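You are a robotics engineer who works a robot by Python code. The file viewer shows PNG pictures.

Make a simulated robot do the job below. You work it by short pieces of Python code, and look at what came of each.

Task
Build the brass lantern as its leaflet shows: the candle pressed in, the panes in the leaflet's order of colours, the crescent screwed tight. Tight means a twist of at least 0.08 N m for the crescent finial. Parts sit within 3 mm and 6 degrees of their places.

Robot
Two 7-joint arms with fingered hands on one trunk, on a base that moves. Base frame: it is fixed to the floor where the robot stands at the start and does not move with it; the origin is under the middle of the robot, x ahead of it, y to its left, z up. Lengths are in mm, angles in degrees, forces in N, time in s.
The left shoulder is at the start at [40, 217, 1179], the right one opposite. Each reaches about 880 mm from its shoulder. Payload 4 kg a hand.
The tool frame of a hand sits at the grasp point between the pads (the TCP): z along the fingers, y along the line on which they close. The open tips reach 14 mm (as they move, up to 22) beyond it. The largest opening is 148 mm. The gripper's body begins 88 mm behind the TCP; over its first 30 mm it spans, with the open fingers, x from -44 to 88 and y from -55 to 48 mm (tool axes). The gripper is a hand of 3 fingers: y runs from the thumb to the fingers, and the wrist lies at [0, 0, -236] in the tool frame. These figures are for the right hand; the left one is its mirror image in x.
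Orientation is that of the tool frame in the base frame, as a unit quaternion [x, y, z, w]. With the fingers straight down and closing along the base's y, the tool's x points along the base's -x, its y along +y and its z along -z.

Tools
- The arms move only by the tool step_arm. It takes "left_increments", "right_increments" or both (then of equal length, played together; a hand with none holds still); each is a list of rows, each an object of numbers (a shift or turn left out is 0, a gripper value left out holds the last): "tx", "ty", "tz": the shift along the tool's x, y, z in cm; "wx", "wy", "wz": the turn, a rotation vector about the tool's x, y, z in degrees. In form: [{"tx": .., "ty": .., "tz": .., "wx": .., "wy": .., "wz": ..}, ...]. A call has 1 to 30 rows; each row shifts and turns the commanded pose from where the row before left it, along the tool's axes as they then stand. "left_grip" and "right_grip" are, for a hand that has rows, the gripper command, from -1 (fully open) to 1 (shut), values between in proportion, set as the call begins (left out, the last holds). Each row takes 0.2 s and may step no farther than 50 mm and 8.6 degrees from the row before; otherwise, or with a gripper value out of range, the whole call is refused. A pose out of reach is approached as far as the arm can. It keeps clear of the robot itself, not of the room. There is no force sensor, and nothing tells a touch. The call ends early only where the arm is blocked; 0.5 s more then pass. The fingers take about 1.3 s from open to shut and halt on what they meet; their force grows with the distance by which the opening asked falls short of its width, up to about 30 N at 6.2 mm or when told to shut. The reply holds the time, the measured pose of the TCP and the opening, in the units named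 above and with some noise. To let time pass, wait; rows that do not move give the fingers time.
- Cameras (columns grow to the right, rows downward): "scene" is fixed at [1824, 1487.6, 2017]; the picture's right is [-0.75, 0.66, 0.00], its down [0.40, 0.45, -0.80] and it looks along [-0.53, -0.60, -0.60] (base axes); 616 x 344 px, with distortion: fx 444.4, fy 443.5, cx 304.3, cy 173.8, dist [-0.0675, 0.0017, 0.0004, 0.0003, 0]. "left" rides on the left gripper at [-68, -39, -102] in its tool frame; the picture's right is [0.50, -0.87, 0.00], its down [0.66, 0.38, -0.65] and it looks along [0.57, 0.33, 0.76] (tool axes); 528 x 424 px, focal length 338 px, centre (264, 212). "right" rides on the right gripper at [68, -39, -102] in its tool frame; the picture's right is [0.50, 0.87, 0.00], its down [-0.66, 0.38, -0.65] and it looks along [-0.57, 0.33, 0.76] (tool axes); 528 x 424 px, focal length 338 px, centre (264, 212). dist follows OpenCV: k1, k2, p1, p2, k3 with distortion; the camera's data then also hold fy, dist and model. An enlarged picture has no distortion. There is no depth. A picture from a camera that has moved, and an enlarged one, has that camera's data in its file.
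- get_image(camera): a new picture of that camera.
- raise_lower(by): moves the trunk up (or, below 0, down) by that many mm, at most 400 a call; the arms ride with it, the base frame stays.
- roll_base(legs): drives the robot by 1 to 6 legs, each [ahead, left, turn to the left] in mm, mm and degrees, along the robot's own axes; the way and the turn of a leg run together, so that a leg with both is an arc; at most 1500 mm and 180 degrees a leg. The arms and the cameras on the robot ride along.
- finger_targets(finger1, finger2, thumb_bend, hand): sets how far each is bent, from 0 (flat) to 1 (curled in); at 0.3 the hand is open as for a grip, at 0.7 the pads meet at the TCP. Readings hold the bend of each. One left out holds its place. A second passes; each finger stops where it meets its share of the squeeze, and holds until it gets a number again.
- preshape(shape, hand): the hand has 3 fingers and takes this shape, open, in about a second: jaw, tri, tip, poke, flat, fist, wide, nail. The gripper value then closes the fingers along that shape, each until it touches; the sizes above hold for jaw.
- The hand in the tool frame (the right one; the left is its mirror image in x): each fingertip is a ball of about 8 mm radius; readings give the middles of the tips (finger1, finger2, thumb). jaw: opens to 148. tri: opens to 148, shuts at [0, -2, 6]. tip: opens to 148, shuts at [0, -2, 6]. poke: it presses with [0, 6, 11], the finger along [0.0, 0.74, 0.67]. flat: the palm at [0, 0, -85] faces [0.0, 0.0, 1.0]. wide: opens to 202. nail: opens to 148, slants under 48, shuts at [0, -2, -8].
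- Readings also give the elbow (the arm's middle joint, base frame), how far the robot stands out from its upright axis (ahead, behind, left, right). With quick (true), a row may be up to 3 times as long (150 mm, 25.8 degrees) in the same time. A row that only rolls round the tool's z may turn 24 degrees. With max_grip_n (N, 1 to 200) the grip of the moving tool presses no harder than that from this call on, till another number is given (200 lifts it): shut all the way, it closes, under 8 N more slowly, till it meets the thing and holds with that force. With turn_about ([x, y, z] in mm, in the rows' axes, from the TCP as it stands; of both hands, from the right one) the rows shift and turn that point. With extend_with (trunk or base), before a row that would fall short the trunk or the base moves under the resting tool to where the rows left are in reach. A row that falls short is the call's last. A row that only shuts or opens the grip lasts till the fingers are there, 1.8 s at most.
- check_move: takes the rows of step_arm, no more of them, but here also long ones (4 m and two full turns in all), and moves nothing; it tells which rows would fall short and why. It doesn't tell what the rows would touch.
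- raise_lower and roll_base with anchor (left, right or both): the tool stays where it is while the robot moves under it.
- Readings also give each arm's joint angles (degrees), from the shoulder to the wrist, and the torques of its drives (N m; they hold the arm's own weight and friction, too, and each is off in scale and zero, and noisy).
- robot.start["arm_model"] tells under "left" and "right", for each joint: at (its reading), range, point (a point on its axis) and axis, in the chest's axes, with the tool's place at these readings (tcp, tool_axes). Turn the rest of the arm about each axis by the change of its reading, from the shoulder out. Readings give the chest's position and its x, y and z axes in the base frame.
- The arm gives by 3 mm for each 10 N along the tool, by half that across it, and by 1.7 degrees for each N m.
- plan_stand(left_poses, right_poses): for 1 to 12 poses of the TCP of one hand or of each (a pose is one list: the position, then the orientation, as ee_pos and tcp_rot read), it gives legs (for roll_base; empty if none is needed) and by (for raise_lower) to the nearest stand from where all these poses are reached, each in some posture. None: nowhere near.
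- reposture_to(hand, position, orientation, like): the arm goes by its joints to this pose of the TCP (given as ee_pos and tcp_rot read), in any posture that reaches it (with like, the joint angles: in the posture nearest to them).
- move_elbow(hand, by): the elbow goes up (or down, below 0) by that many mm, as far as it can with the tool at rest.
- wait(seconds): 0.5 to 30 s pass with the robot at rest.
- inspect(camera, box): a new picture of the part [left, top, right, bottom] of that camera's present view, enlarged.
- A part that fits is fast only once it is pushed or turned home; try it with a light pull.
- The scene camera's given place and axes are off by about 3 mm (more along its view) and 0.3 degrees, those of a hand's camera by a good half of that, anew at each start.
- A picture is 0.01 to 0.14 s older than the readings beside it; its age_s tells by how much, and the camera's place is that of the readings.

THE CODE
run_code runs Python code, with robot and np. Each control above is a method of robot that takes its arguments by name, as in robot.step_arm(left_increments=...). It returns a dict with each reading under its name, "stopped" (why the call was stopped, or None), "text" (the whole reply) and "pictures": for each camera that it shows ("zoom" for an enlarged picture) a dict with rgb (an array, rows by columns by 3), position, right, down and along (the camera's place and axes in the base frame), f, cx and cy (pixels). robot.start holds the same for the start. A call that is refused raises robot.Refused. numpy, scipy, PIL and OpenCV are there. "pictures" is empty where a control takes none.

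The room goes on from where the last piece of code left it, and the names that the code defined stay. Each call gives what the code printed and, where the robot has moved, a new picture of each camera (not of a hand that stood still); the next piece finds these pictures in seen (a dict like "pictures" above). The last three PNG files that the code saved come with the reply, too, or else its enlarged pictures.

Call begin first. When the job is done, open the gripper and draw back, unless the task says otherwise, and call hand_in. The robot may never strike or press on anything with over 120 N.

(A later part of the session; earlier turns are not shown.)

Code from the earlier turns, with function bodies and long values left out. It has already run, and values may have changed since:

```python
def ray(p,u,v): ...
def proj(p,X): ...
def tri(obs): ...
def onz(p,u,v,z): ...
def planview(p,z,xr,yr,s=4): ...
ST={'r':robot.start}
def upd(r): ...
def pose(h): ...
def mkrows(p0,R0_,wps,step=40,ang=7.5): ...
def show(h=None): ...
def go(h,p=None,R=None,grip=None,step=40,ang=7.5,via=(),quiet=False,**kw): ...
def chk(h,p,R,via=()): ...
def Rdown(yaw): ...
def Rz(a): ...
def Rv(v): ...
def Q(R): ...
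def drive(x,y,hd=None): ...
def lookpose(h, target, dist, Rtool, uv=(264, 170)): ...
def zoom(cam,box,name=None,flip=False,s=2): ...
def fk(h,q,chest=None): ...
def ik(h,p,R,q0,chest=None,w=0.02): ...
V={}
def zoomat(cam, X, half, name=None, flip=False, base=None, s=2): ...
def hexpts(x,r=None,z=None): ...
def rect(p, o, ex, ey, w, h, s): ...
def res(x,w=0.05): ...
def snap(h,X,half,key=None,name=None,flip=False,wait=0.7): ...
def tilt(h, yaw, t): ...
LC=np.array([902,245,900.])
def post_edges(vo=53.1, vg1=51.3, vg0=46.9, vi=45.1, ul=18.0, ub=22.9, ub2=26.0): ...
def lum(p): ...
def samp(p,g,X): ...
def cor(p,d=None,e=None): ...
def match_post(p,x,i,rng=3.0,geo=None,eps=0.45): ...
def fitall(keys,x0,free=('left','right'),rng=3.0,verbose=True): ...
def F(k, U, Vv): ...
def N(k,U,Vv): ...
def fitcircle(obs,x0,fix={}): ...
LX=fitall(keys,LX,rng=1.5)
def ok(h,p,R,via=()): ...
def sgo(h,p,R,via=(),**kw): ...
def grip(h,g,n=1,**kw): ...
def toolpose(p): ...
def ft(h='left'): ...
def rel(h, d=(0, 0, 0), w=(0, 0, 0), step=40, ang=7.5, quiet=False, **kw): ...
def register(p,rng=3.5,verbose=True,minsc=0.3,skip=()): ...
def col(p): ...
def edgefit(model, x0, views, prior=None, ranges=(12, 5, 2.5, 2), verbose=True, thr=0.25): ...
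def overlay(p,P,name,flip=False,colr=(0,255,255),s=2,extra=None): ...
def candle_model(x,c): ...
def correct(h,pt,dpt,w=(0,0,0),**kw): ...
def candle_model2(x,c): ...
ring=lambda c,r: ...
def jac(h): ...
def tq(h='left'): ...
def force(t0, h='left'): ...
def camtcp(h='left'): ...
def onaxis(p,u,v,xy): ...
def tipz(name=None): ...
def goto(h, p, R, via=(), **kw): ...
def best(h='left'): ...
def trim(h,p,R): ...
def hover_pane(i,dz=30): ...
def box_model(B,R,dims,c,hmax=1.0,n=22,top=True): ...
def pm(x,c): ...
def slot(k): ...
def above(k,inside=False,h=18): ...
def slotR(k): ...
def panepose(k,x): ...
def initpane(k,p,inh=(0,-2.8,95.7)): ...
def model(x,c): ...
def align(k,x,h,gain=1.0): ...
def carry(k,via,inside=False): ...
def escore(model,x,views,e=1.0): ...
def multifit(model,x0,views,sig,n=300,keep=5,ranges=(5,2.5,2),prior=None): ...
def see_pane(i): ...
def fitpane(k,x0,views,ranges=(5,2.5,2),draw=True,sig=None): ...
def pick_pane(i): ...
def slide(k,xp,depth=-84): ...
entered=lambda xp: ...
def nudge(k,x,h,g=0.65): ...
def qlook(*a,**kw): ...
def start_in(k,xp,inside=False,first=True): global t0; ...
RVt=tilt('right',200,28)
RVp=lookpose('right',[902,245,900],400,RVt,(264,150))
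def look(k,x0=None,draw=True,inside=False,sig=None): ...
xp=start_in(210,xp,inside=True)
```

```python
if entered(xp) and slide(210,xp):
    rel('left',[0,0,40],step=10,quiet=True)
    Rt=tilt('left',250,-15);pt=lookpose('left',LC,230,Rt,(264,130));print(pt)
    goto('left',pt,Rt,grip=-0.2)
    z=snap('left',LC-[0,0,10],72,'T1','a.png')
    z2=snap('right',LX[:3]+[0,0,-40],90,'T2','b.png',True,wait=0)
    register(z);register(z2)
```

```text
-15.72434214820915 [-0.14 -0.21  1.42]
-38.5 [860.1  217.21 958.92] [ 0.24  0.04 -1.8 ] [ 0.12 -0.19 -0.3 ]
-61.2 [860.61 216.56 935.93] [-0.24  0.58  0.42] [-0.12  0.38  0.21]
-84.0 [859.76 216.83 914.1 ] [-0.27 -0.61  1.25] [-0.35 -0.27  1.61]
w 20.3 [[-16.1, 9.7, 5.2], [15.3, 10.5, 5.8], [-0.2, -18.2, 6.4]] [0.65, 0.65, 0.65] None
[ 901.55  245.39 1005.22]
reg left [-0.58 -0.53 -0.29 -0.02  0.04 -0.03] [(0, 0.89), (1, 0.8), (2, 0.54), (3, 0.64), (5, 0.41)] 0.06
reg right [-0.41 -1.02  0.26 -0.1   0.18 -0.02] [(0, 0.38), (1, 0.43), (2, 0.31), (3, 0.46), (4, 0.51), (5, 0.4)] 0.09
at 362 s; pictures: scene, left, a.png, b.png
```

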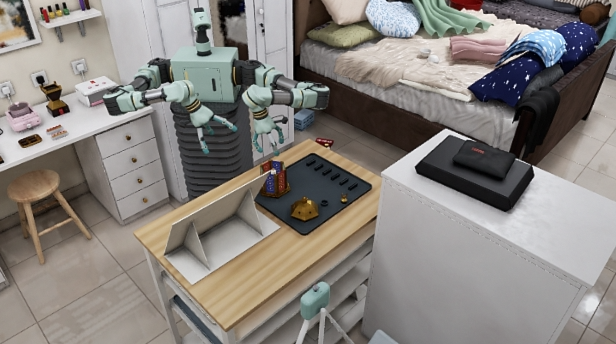

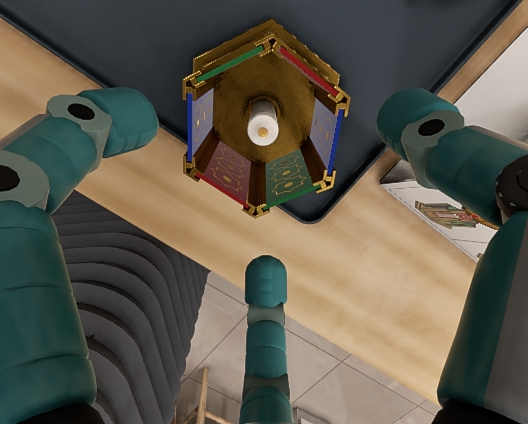

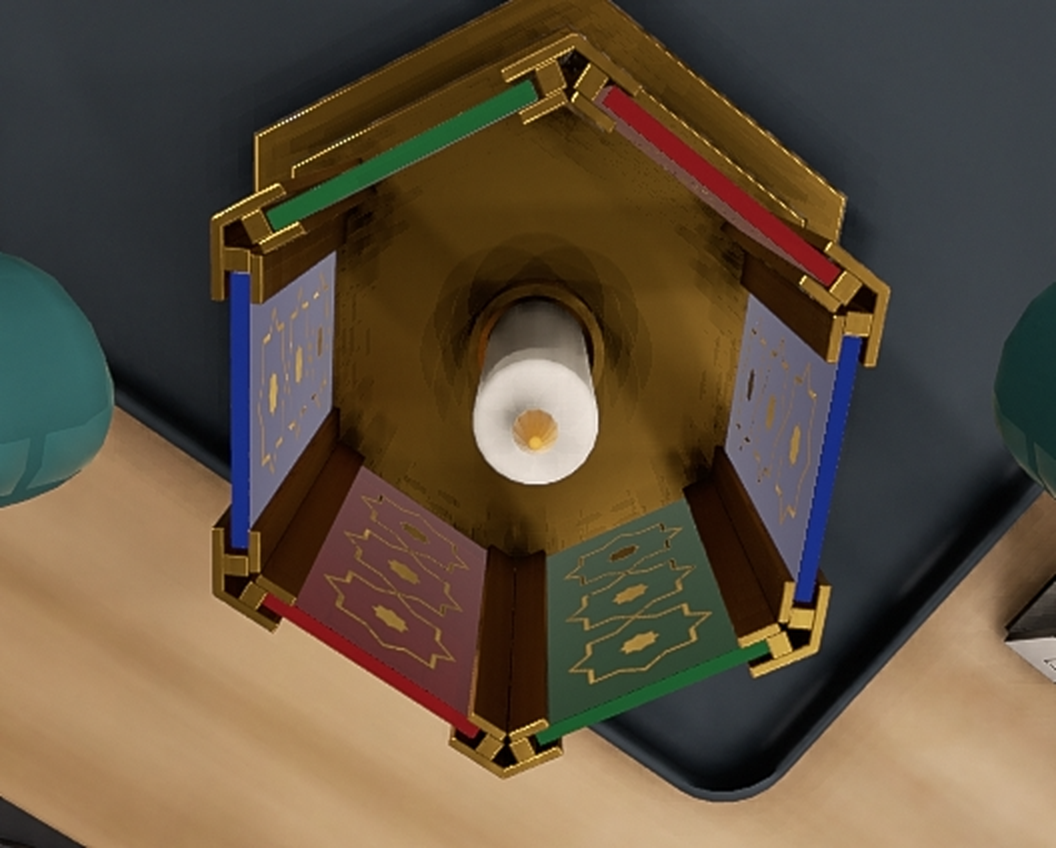

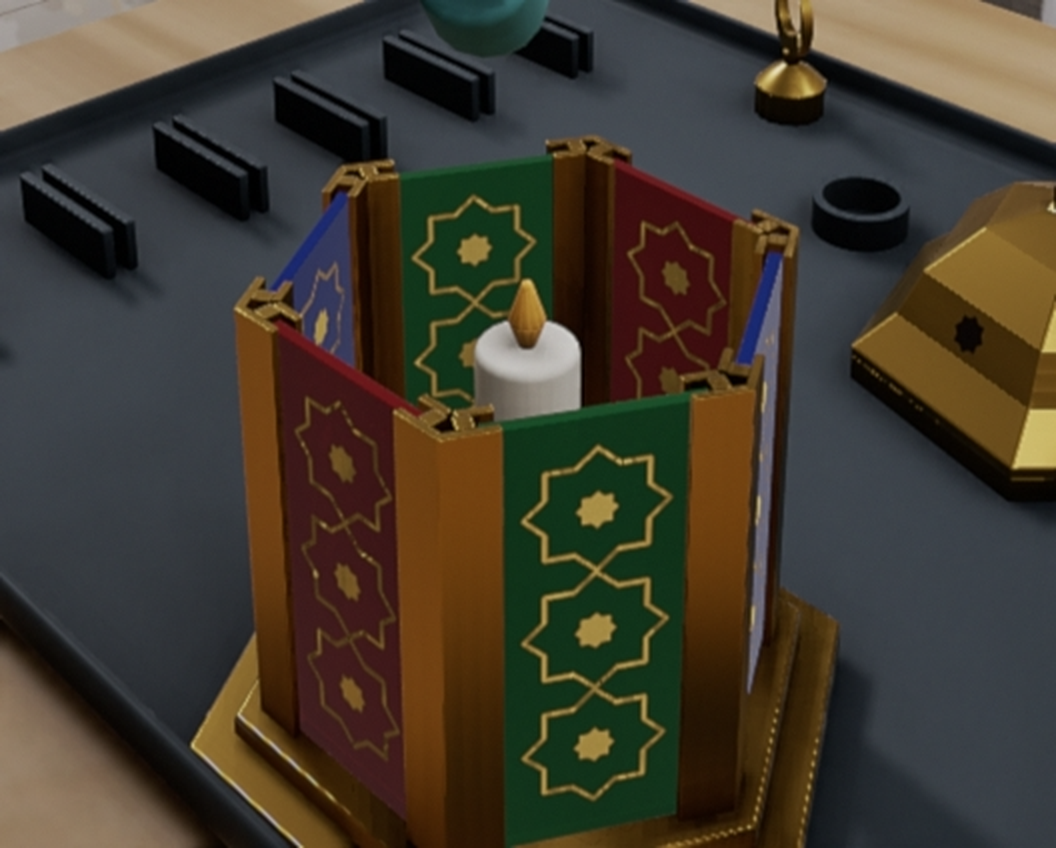

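```python
RC=np.array([905.1,451.8,0])
prof=[]
for a,b in [((820,743),(222,668)),((814,725),(217,630)),((752,651),(274,564)),((708,593),(301,492)),((621,489),(379,404)),((539,403),(465,347))]:
    X,e=tri([F('R1',*a),F('R2',*b)]);d=X-RC;prof.append((np.hypot(d[0],d[1]),X[2]));print(X,np.hypot(d[0],d[1]).round(2),np.degrees(np.arctan2(d[1],d[0])).round(1),e[0].round(2))
upd(robot.preshape(shape='tri',hand='left'));grip('left',0.35)
Rr=Rdown(200)
goto('left',[RC[0],RC[1],900],Rr,via=[([RC[0],RC[1],990],Rr)])
print(trim('left',[RC[0],RC[1],900],Rr))
z=snap('left',[RC[0],RC[1],825],75,'R3','a.png')
z2=snap('right',[RC[0],RC[1],835],70,'R4','b.png',True,wait=0);z2['e']=V['T2']['e']
```

```text
[882.66 512.51 785.87] 64.73 110.3 0.32
[882.54 512.58 796.01] 64.83 110.4 0.3
[886.66 501.03 806.94] 52.58 110.5 0.3
[889.15 494.97 821.37] 46.03 110.3 0.3
[894.54 479.68 835.33] 29.81 110.7 0.36
[900.53 463.37 841.32] 12.44 111.5 0.15
w 47.6 [[-27.1, 15.0, 6.2], [26.7, 15.0, 5.2], [-0.3, -31.9, 5.7]] [0.58, 0.58, 0.57] None
(array([-1.73,  0.7 ,  0.49]), array([-0.17, -0.04,  0.15]))
at 370 s; pictures: scene, left, a.png, b.png
```

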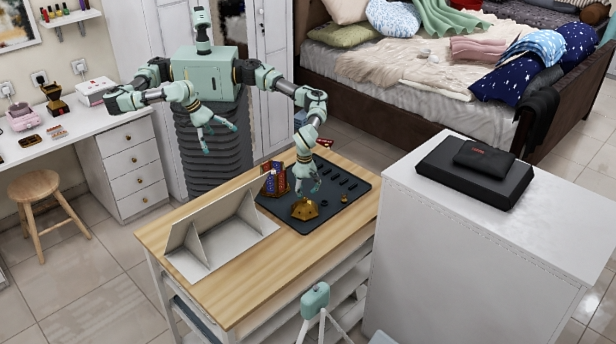

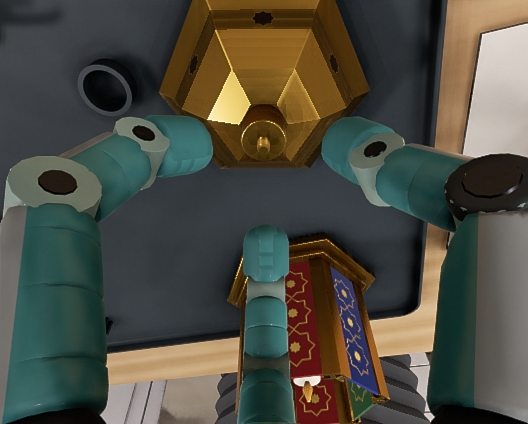

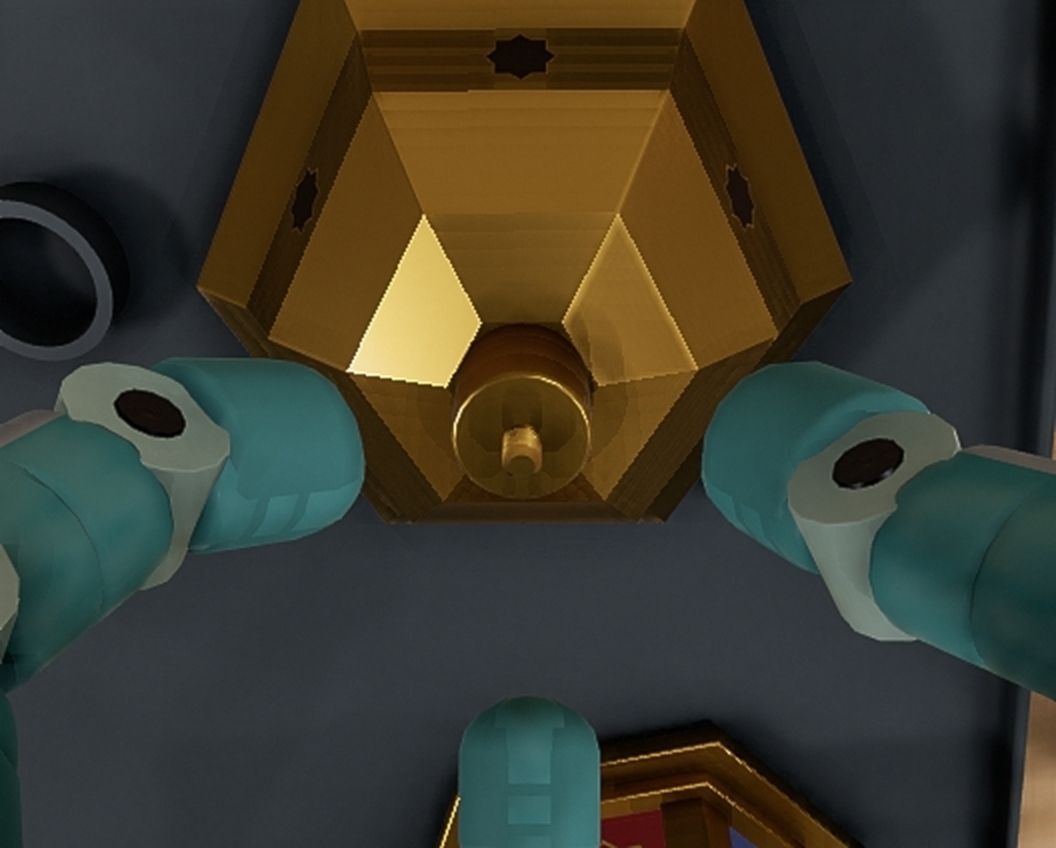

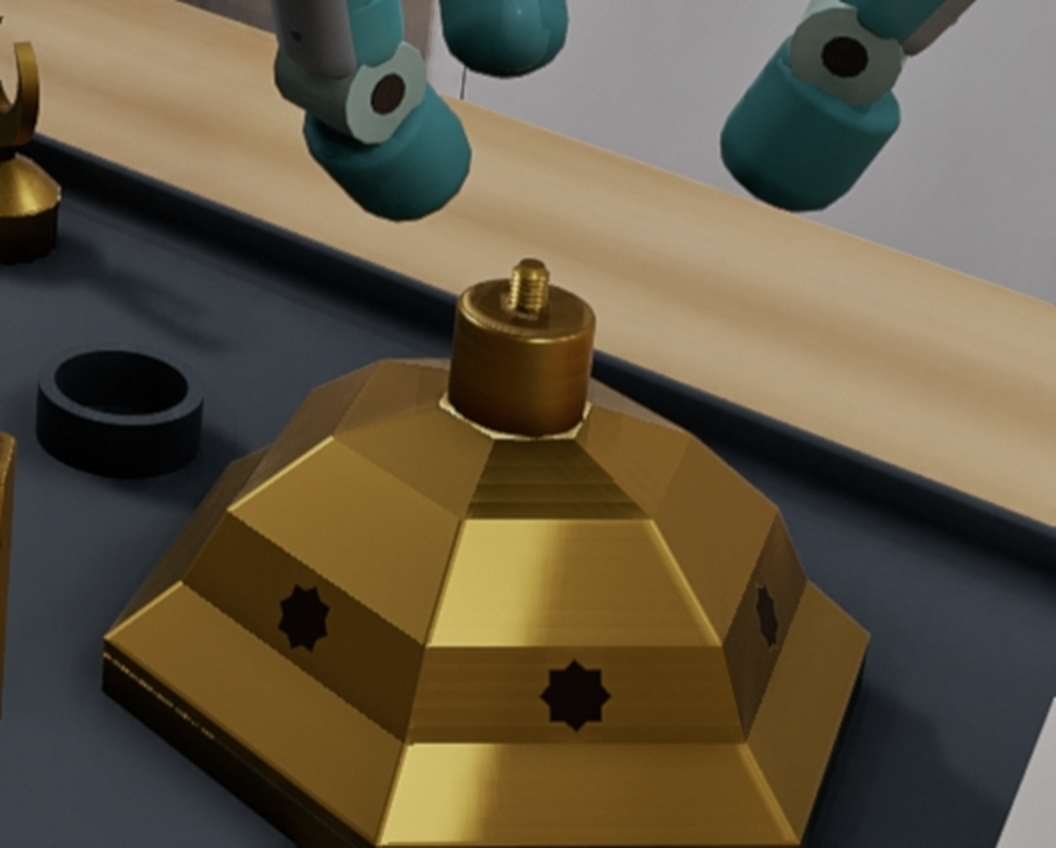

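```python
RP=np.array([(64.8,0),(64.8,10.2),(52.6,21.1),(46,35.5),(29.8,49.5),(12.5,55.5)])
def roof_edges(B,R,c,RP=None,n=8):
    if RP is None:RP=globals()['RP']
    cl=R.T@(c['position']-B);a=np.radians(60*np.arange(7))
    Vx=np.array([[(r*np.cos(t),r*np.sin(t),z) for t in a] for r,z in RP])
    fv=np.zeros((len(RP)+1,6),bool)
    for j in range(len(RP)-1):
        for i in range(6):
            nn=np.cross(Vx[j,i+1]-Vx[j,i],Vx[j+1,i]-Vx[j,i]);d=cl-Vx[j,i];fv[j+1,i]=nn@d>0.06*np.linalg.norm(nn)*np.linalg.norm(d)
    P=[];T=[]
    for j in range(len(RP)-1):
        for i in range(6):
            if fv[j,i] or fv[j+1,i]:
                m=n*2 if j<2 else n
                for t in np.linspace(0.1,0.9,m):P.append(Vx[j,i]*(1-t)+Vx[j,i+1]*t);T.append(Vx[j,i+1]-Vx[j,i])
            if fv[j+1,i] or fv[j+1,i-1]:
                for t in np.linspace(0.2,0.8,4):P.append(Vx[j,i]*(1-t)+Vx[j+1,i]*t);T.append(Vx[j+1,i]-Vx[j,i])
    T=np.array(T);T/=np.linalg.norm(T,axis=1,keepdims=True)
    return np.array(P),T
def roof_model(posef,x0,views):
    # visibility is frozen at x0
    E={id(p['rgb']):roof_edges(*posef(np.array(x0,float)),cor(p)) for p in views}
    def model(x,c):
        B,R=posef(x);P,T=E[id(c['rgb'])];return B+P@R.T,T@R.T
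    return model
posef=lambda x:(np.r_[x[:2],785.8],Rz(x[2]))
x0=[905.1,451.8,-9.6]
m=roof_model(posef,x0,[V['R3']]);x=multifit(m,x0,[V['R3']],[1,1,0.3],n=60,keep=3)
overlay(V['R3'],m(x,cor(V['R3']))[0],'c.png')
pt_,Rt_=toolpose(V['R3']);d=np.r_[x[:2],857.0]-pt_;print(d)
rel('left',d,step=8,quiet=True)
grip('left',0.58,max_grip_n=200)
grip('left',1.0)
z=snap('left',[RC[0],RC[1],835],60,'R3','a.png')
z2=snap('right',[RC[0],RC[1],835],70,'R4','b.png',True,wait=0);ft()
```

```text
multi [0.65, 0.65, 0.65]
fit [903.52 451.56  -9.7 ] med res 0.097 n [258] of [352]
[ -0.77  -0.1  -43.68]
w 30.7 [[-22.2, 13.3, 7.9], [21.4, 13.2, 6.6], [0.0, -24.4, 5.4]] [0.6, 0.6, 0.62] None
w 18.7 [[-12.9, 8.0, 4.8], [12.9, 8.5, 4.7], [-0.2, -15.2, 5.4]] [0.67, 0.66, 0.65] None
w 18.4 [[-12.9, 8.0, 4.8], [12.9, 8.5, 4.7], [-0.2, -15.2, 5.4]] tq [22.79, 4.46, 6.55, 1.34, 0.0, -0.04, -0.02]
at 376 s; pictures: scene, left, c.png, a.png, b.png
```

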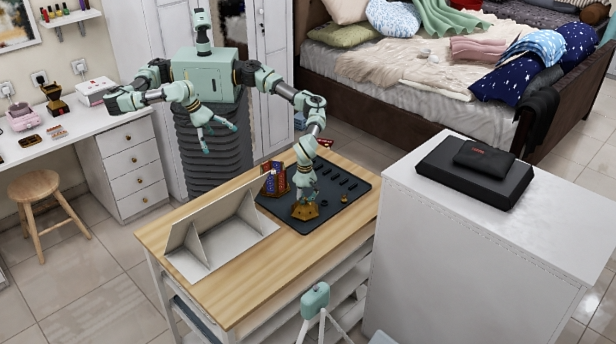

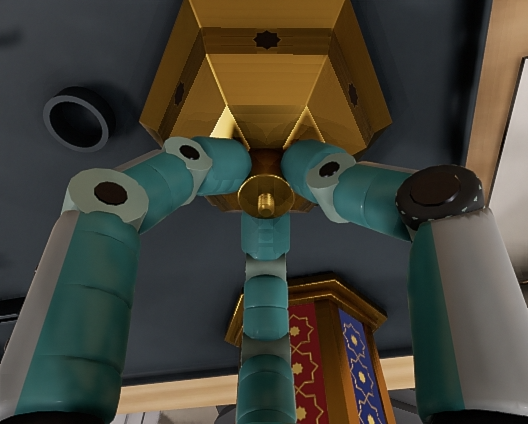

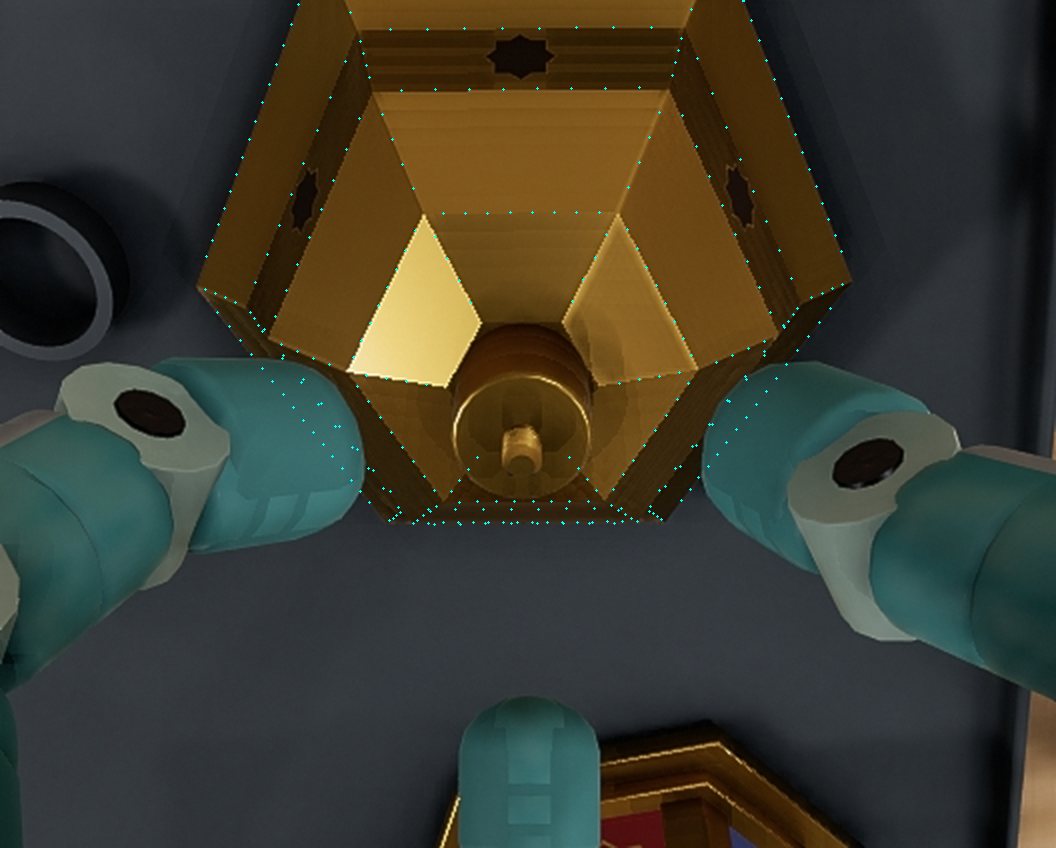

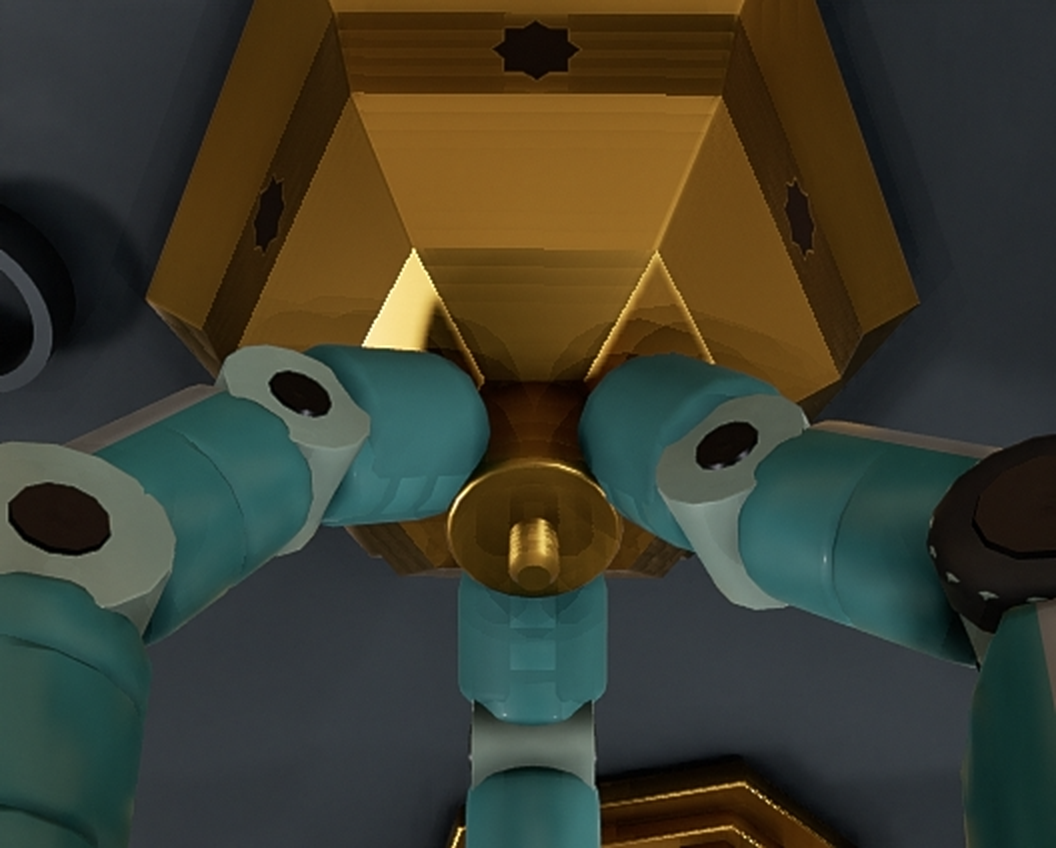

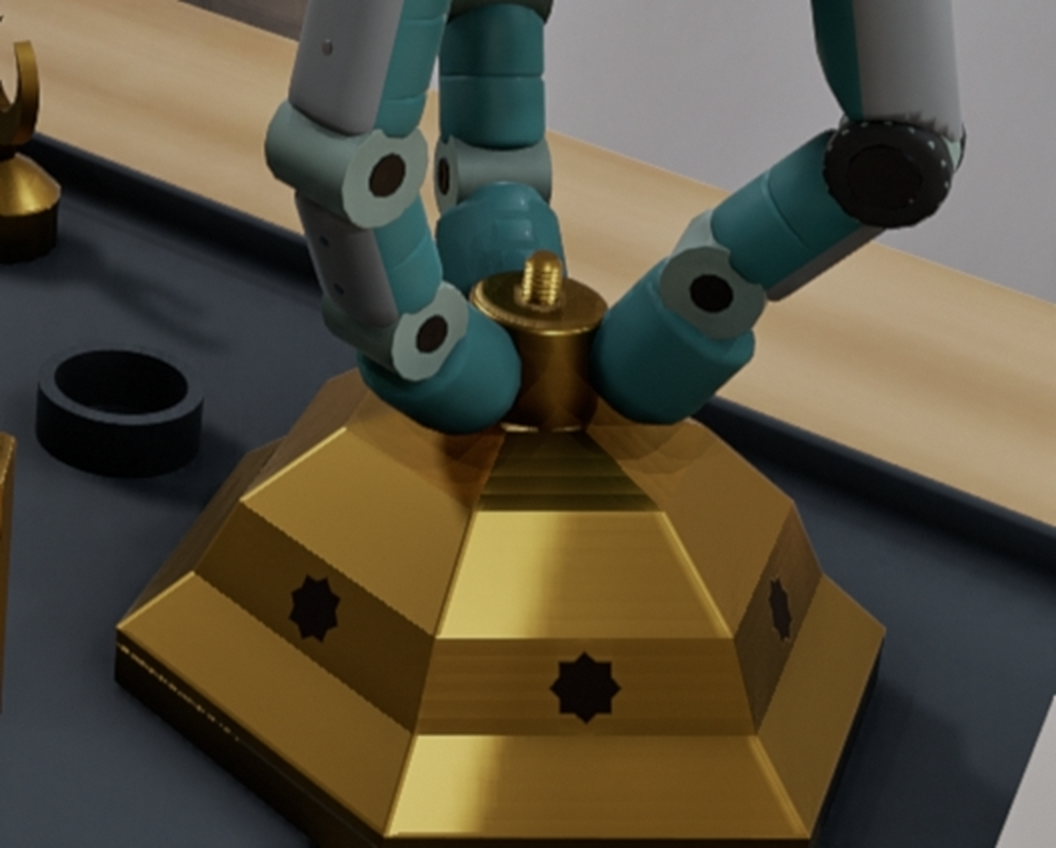

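```python
t0=tq()
rel('left',[0,0,16],step=4,quiet=True);upd(robot.wait(seconds=1));ft();print(force(t0))
z=snap('left',[RC[0],RC[1],851],60,'R5','c.png',wait=0)
assert ST['r']['left_width']>15
rel('left',[0,0,130],step=15,quiet=True)
goto('left',[890,330,1130],Rdown(214.2),step=15,ang=3)
Ru=tilt('right',200,62);pu=lookpose('right',[890,330,1060],430,Ru,(264,212));print(pu)
if ok('right',pu,Ru):
    go('right',pu,Ru)
    z2=snap('right',[890,330,1075],70,'R6','b.png',True);ft()
```

```text
w 18.5 [[-12.9, 8.0, 4.8], [12.9, 8.5, 4.7], [-0.2, -15.2, 5.4]] tq [22.5, 4.18, 6.83, 1.04, -0.02, -0.06, 0.03]
[ 0.1   0.14 -0.15]
[1113.16  142.71  987.6 ]
err [-0.46  0.29  0.9 ] ang [0.16 0.04 0.11]
right [1112.7  143.   988.5] z [-0.676, 0.569, -0.467] y [-0.737, -0.514, 0.44] w 147.5 q [62.4, 22.2, -65.5, 101.5, -100.7, 59.1, 72.7] elbow [1357.1, -253.0, 1035.2]
t 385.7 base [874.3, -272.6, 44.9] chest [877.9, -265.1, 1181.9] stopped None
w 18.4 [[-12.5, 8.9, 5.3], [13.7, 8.2, 4.6], [0.0, -13.9, 4.5]] tq [18.1, -6.85, 6.53, -0.43, 0.03, -0.06, 0.04]
at 386 s; pictures: scene, right, left, c.png, b.png
```

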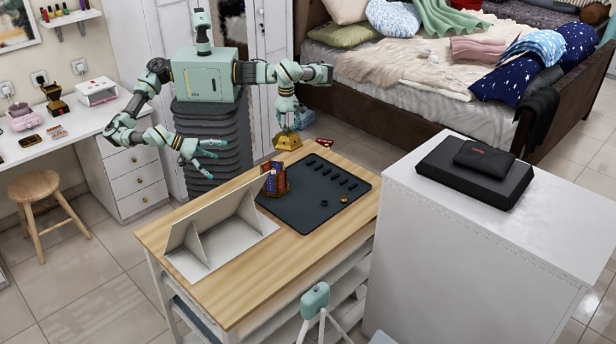

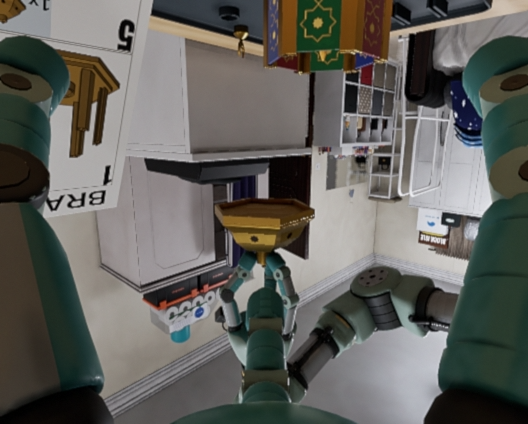

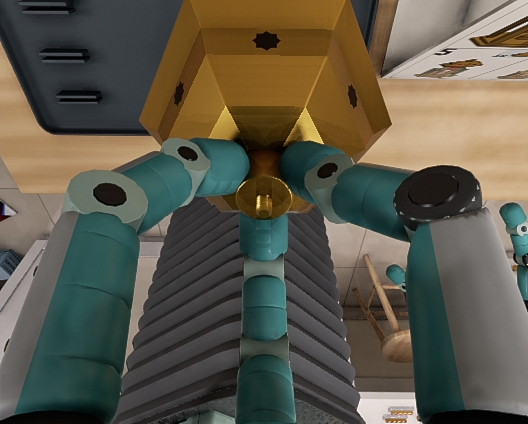

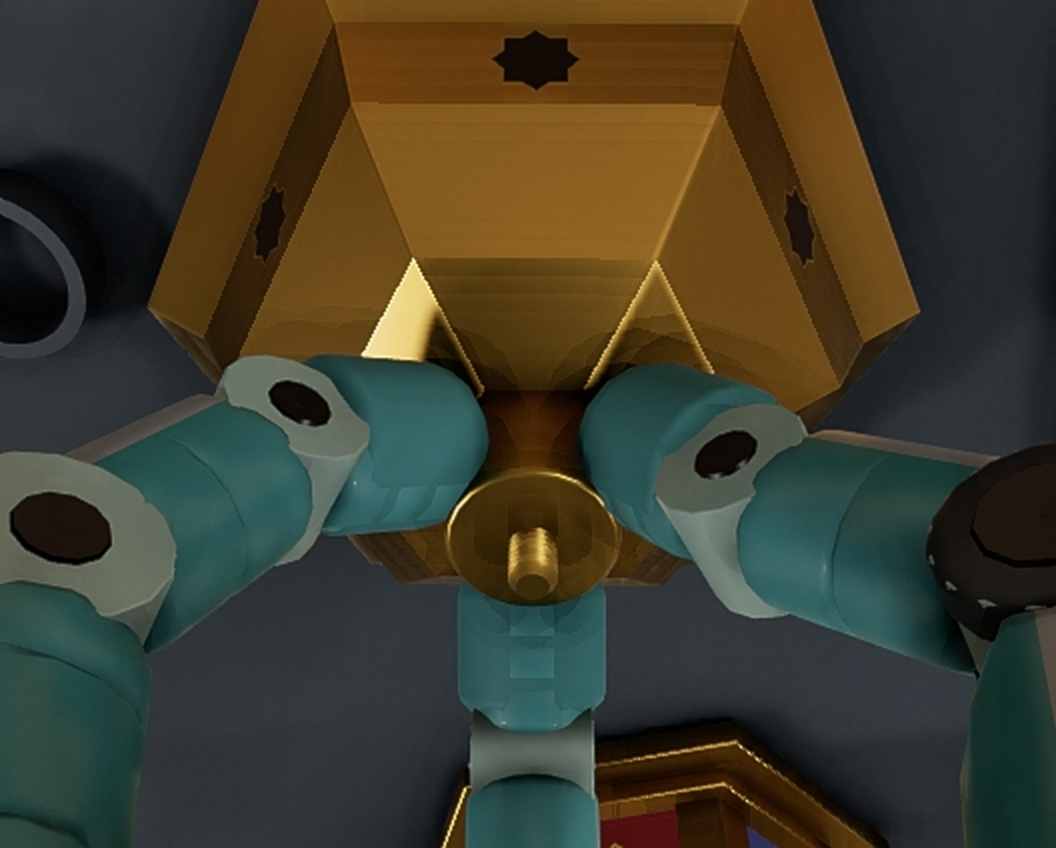

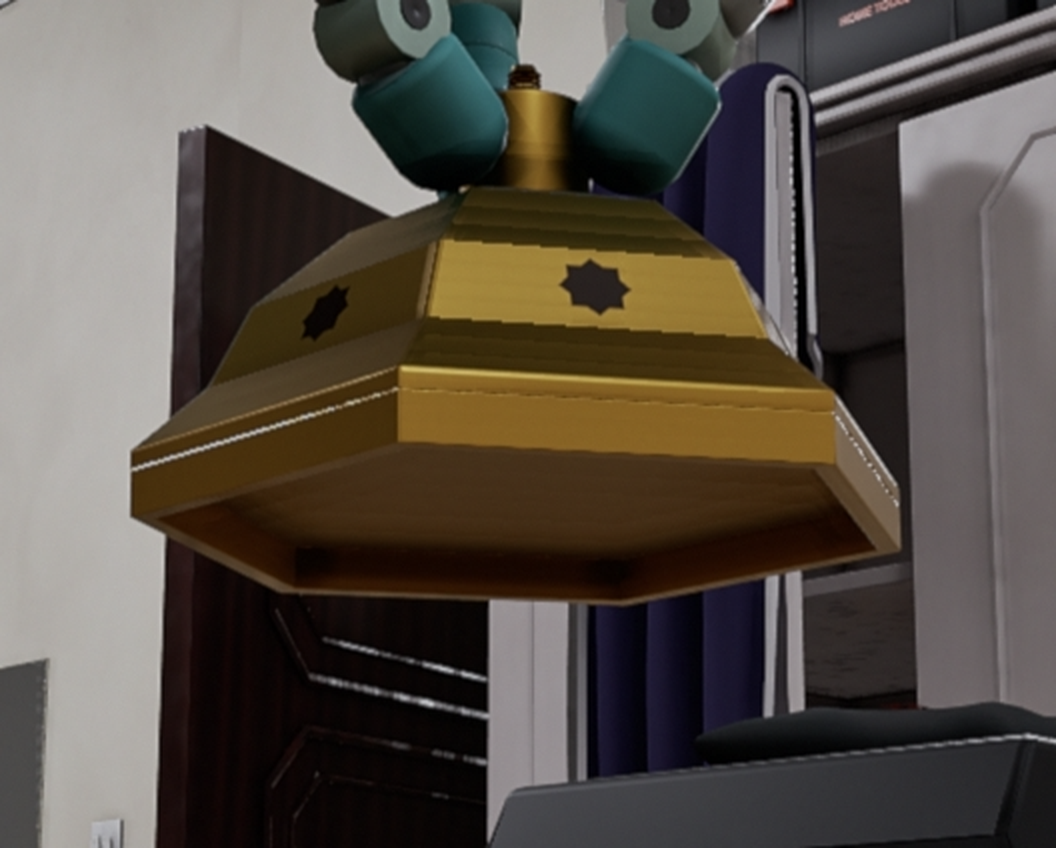

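```python
RVt=tilt('right',200,42);RVp=lookpose('right',[902,245,890],400,RVt,(264,170));print(RVp);r=sgo('right',RVp,RVt)
def lant_edges(c,ztop=893):
    cl=Rz(-LX[3])@(c['position']-LX[:3]);P=[];T=[];zz=np.array([0,0,1.])
    for i in range(6):
        a=np.radians(30+60*i);n=np.array([np.cos(a),np.sin(a),0]);u=np.cross(n,zz)
        if cl@n-52>0.12*np.linalg.norm(cl):
            for uu in (-30,-18,18,30):
                for z in np.linspace(803,ztop,14):P.append(n*52+u*uu+zz*(z-LX[2]));T.append(zz)
            for ap,z in LB:
                for t in np.linspace(-0.9,0.9,12):P.append(n*ap+u*t*ap*0.577+zz*(z-LX[2]));T.append(u)
    R=Rz(LX[3]);return LX[:3]+np.array(P)@R.T,np.array(T)@R.T
LB=[(65.5,793.6),(56.1,799.2)]
def reg_outer(p,sig=0.8,ztop=893,name=None,x0=None):
    # shift of the camera across its view (and a little along it) from the frame's outer edges
    p['e']=np.zeros(6);c=cor(p);P,T=lant_edges(c,ztop);ax=np.stack([c['right'],c['down'],c['along']],1)
    model=lambda x,c_:(P-ax@x,T)
    x=multifit(model,np.zeros(3) if x0 is None else x0,[p],[sig,sig,0.01],n=int(80*max(1,sig)),keep=4,ranges=(3,2),prior=lambda x:np.array([0.3*x[2]]))
    p['e']=np.r_[ax@x,0,0,0]
    if name:overlay(p,P,name,p['cam']=='right')
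    return x
z2=snap('right',[902,245,865],90,'O1',None,True);register(z2);e_top=z2['e'].copy();print(reg_outer(z2,name='a.png'),z2['e'],e_top)
zs=snap('scene',[902,245,880],125,'S1',None,wait=0);print(zs['f'])
xs0=reg_outer(zs,sig=7,name='b.png')
```

```text
[1100.99   78.37  966.29]
err [-2.09  1.83  0.51] ang [-0.01  0.05 -0.19]
right [1098.9   80.2  966.8] z [-0.511, 0.433, -0.743] y [-0.843, -0.421, 0.335] w 147.5 q [73.0, 24.5, -75.9, 115.1, -115.8, 71.5, 92.1] elbow [1380.0, -245.8, 1088.4]
t 387.6 base [874.3, -272.6, 44.9] chest [877.8, -265.1, 1181.8] stopped None
no posts
multi [0.76, 0.76, 0.76, 0.76]
fit [ 1.29  0.09 -2.07] med res 0.106 n [191] of [240]
[ 1.29  0.09 -2.07] [ 0.72 -2.31  0.34  0.    0.    0.  ] [0. 0. 0. 0. 0. 0.]
2631.5
multi [0.73, 0.73, 0.73, 0.72]
fit [  3.8   -7.43 -11.75] med res 0.185 n [183] of [240]
at 388 s; pictures: scene, right, a.png, b.png
```

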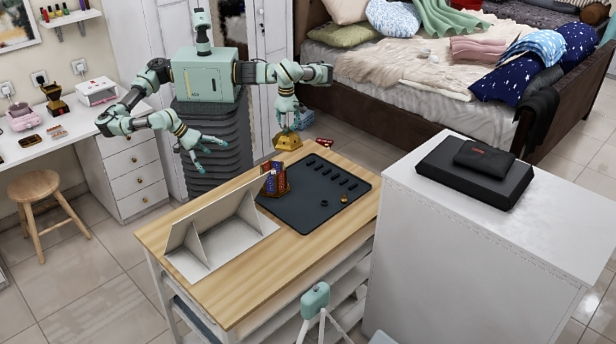

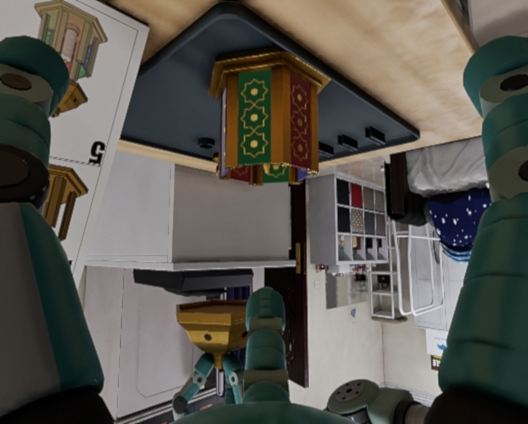

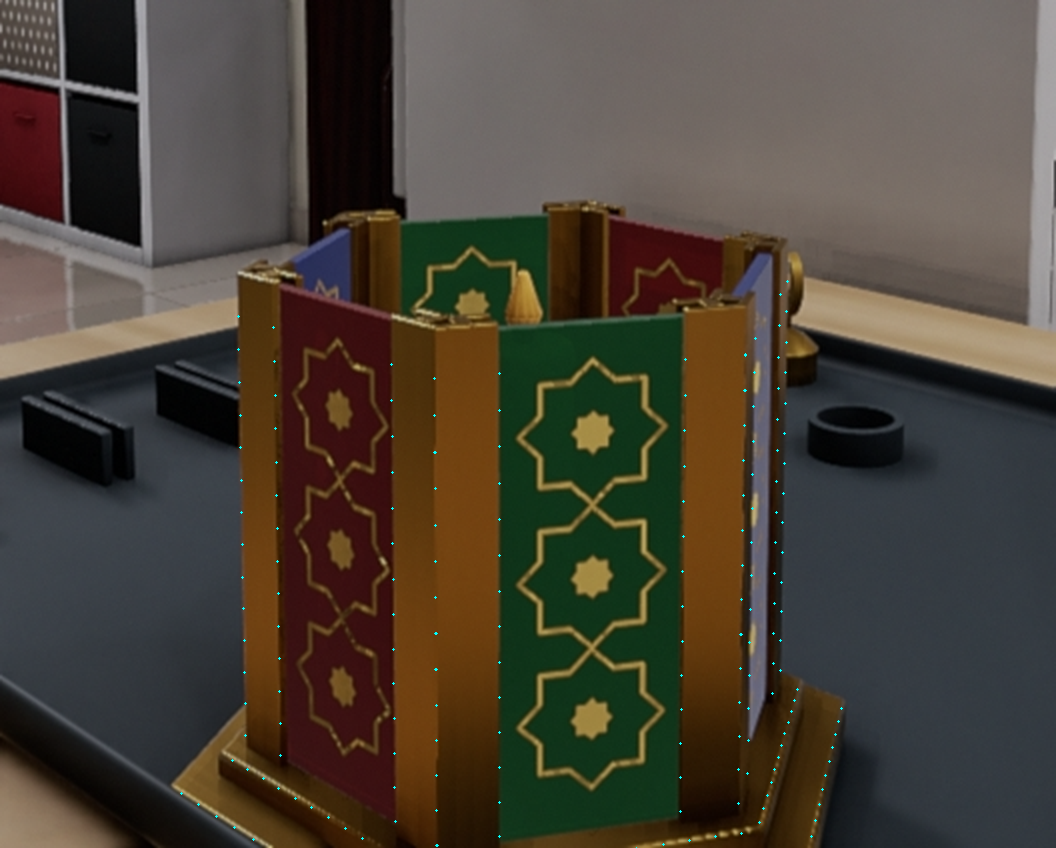

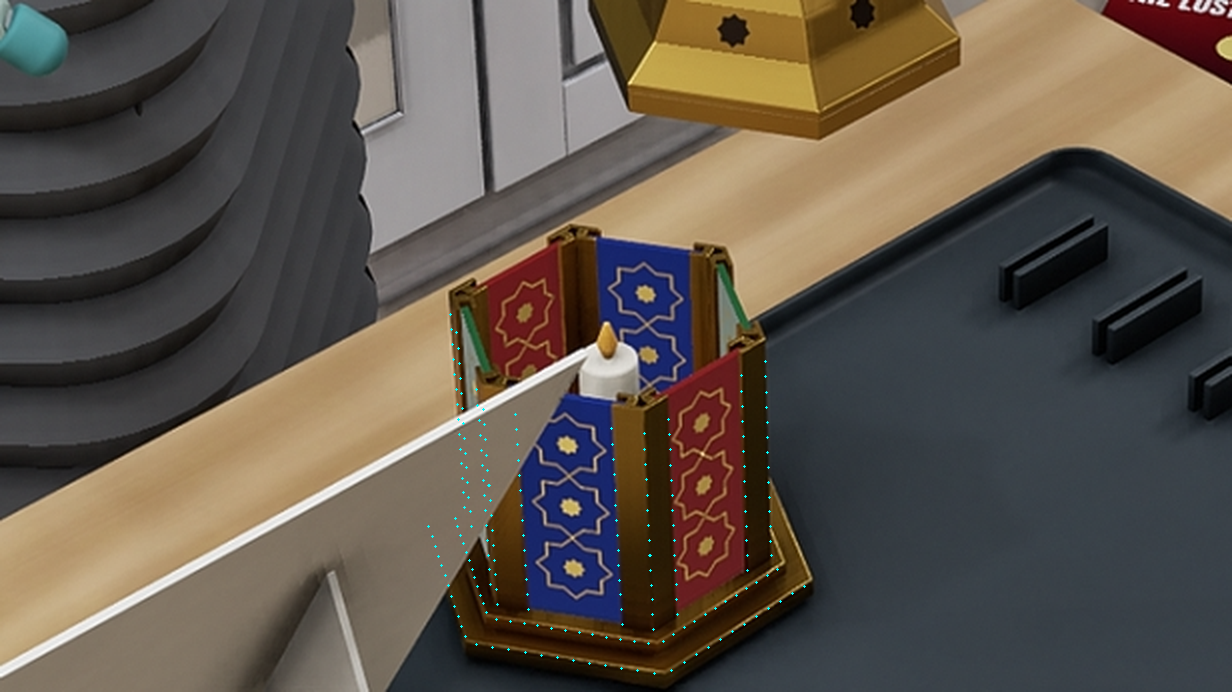

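```python
ES=zs['e'].copy()
goto('left',[LX[0],LX[1],990],Rdown(214.2),via=[([LX[0],LX[1],1040],Rdown(214.2))],step=15)
print(trim('left',[LX[0],LX[1],986],Rdown(214.2)))
roofpose=lambda x:(LX[:3]+x[:3],Rv(x[3:6])@Rz(LX[3]))
def look_roof(x0=None,draw=True,sig=1.0):
    zl=snap('left',pose('left')[0]-[0,0,45],80,'U1',None)
    if x0 is None:
        pt_,Rt_=toolpose(zl);x0=np.r_[pt_+Rt_@np.array([0,0,71.7])-LX[:3],0,0,0]
    m=roof_model(roofpose,x0,[zl]);xl=multifit(m,x0,[zl],[sig]*3+[0.5*sig]*3,n=150,keep=4)
    zr=snap('right',[902,245,875],100,'U2',None,True,wait=0);reg_outer(zr,ztop=890)
    zs=snap('scene',[902,245,890],125,'U3',None,wait=0);zs['e']=ES
    A=[];b=[]
    for p,nm in ((zr,'b.png'),(zs,'c.png')):
        c=cor(p);ax=np.stack([c['right'],c['down']],1);mm=roof_model(roofpose,xl,[p])
        m2=lambda y,c_:mm(np.r_[xl[:3]+ax@y,xl[3:]],c_)
        y=multifit(m2,[0,0],[p],[1.5,1.5],n=80,keep=3,ranges=(3,2))
        w=np.array([1/0.2,1/0.6]) if p['cam']=='right' else np.array([1/0.3,1/1.0])
        A.append(ax.T*w[:,None]);b.append(y*w)
        if draw:overlay(p,m2(y,c)[0],nm,p['cam']=='right')
    A.append(np.eye(3)/0.8);b.append(np.zeros(3))
    d=np.linalg.lstsq(np.vstack(A),np.concatenate(b),rcond=None)[0]
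    if draw:overlay(zl,m(xl,cor(zl))[0],'a.png')
    x=np.r_[xl[:3]+d,xl[3:]];print('roof',x);return x
xr=look_roof()
```

```text
(array([-0.9 ,  2.26, -5.43]), array([ 0.27,  0.13, -0.24]))
multi [0.57, 0.57, 0.57, 0.57]
fit [-0.33  0.43 13.79  0.63 -0.31 -1.33] med res 0.112 n [235] of [352]
multi [0.78, 0.78, 0.78, 0.76]
fit [ 0.94  0.46 -1.55] med res 0.122 n [185] of [240]
multi [0.69, 0.69, 0.68]
fit [ 1.14 -1.92] med res 0.223 n [220] of [248]
multi [0.78, 0.78, 0.78]
fit [ 0.58 -1.01] med res 0.185 n [279] of [320]
roof [-1.42 -0.08 12.74  0.63 -0.31 -1.33]
at 393 s; pictures: scene, left, b.png, c.png, a.png
```

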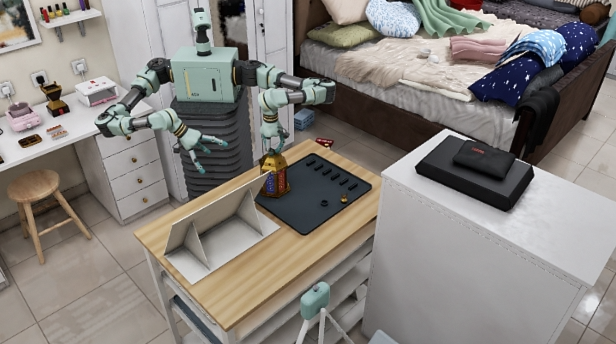

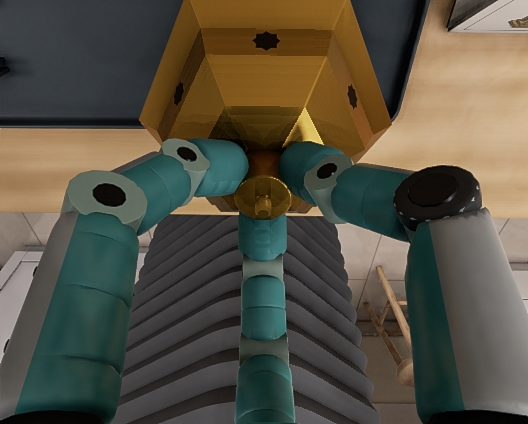

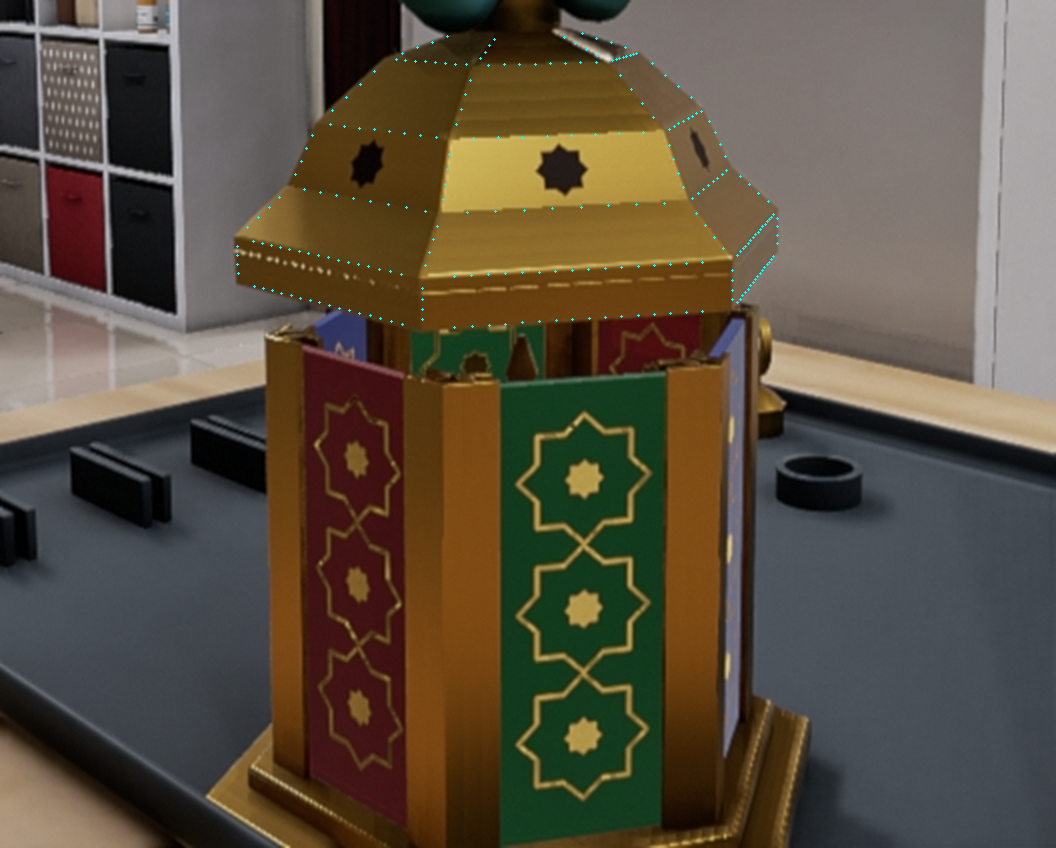

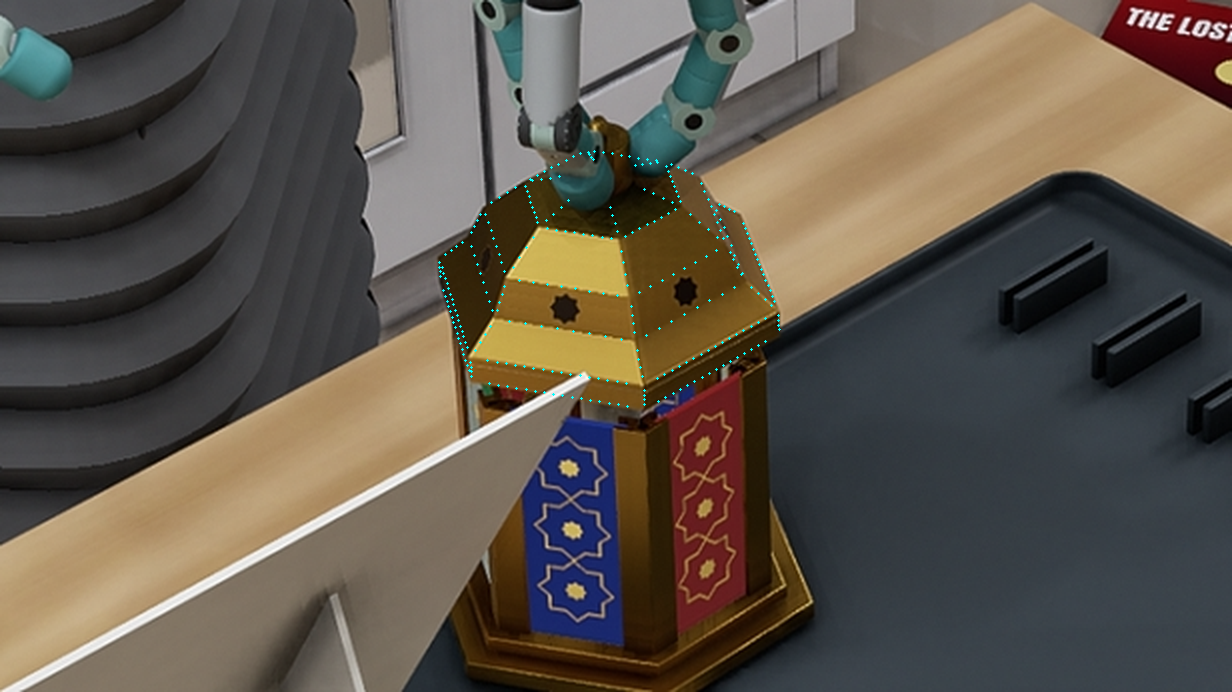

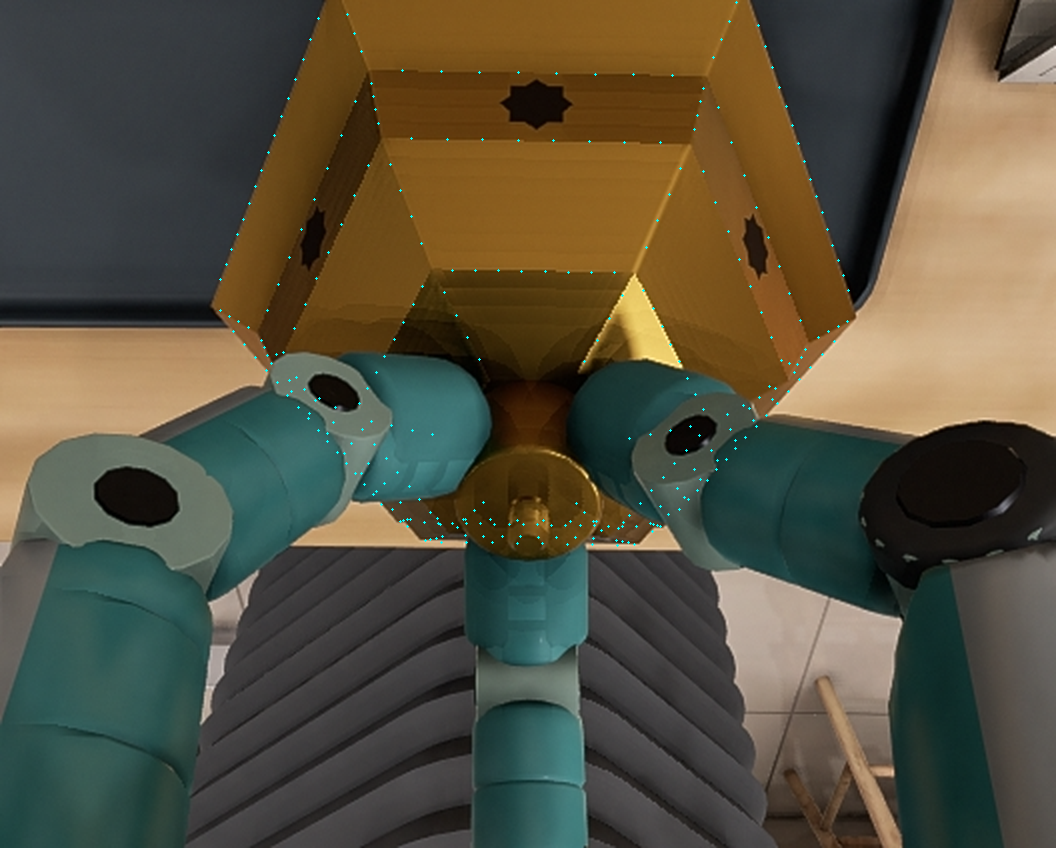

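```python
def joint_roof(x0,draw=True):
    views=[V['U1'],V['U2'],V['U3']];mm=roof_model(roofpose,x0,views)
    def model(x,c):
        P,T=mm(x[:6],c)
        if c['cam']=='left':P=P+x[6:9]
        elif c['cam']=='right':P=P+c['down']*x[9]+c['along']*x[11]
        else:P=P+c['down']*x[10]+c['along']*x[12]
        return P,T
    prior=lambda x:0.15*x[6:]/np.array([.7,.7,.7,.7,1,2,10])
    x=edgefit(model,np.r_[x0,np.zeros(7)],views,prior=prior,ranges=(6,4,2.5,2));print('score',round(escore(model,x,views),2))
    if draw:
        for p,nm in zip(views,['a.png','b.png','c.png']):overlay(p,model(x,cor(p))[0],nm,p['cam']=='right')
    return x[:6]
xr=joint_roof(xr)
```

```text
fit [ -2.32   0.33  13.66   0.57  -0.49  -1.45   2.01   0.07   0.19  -1.85   0.18  -4.4  -16.74] med res 0.169 n [238, 225, 276] of [352, 248, 320]
score 0.69
at 393 s; pictures: a.png, b.png, c.png
```

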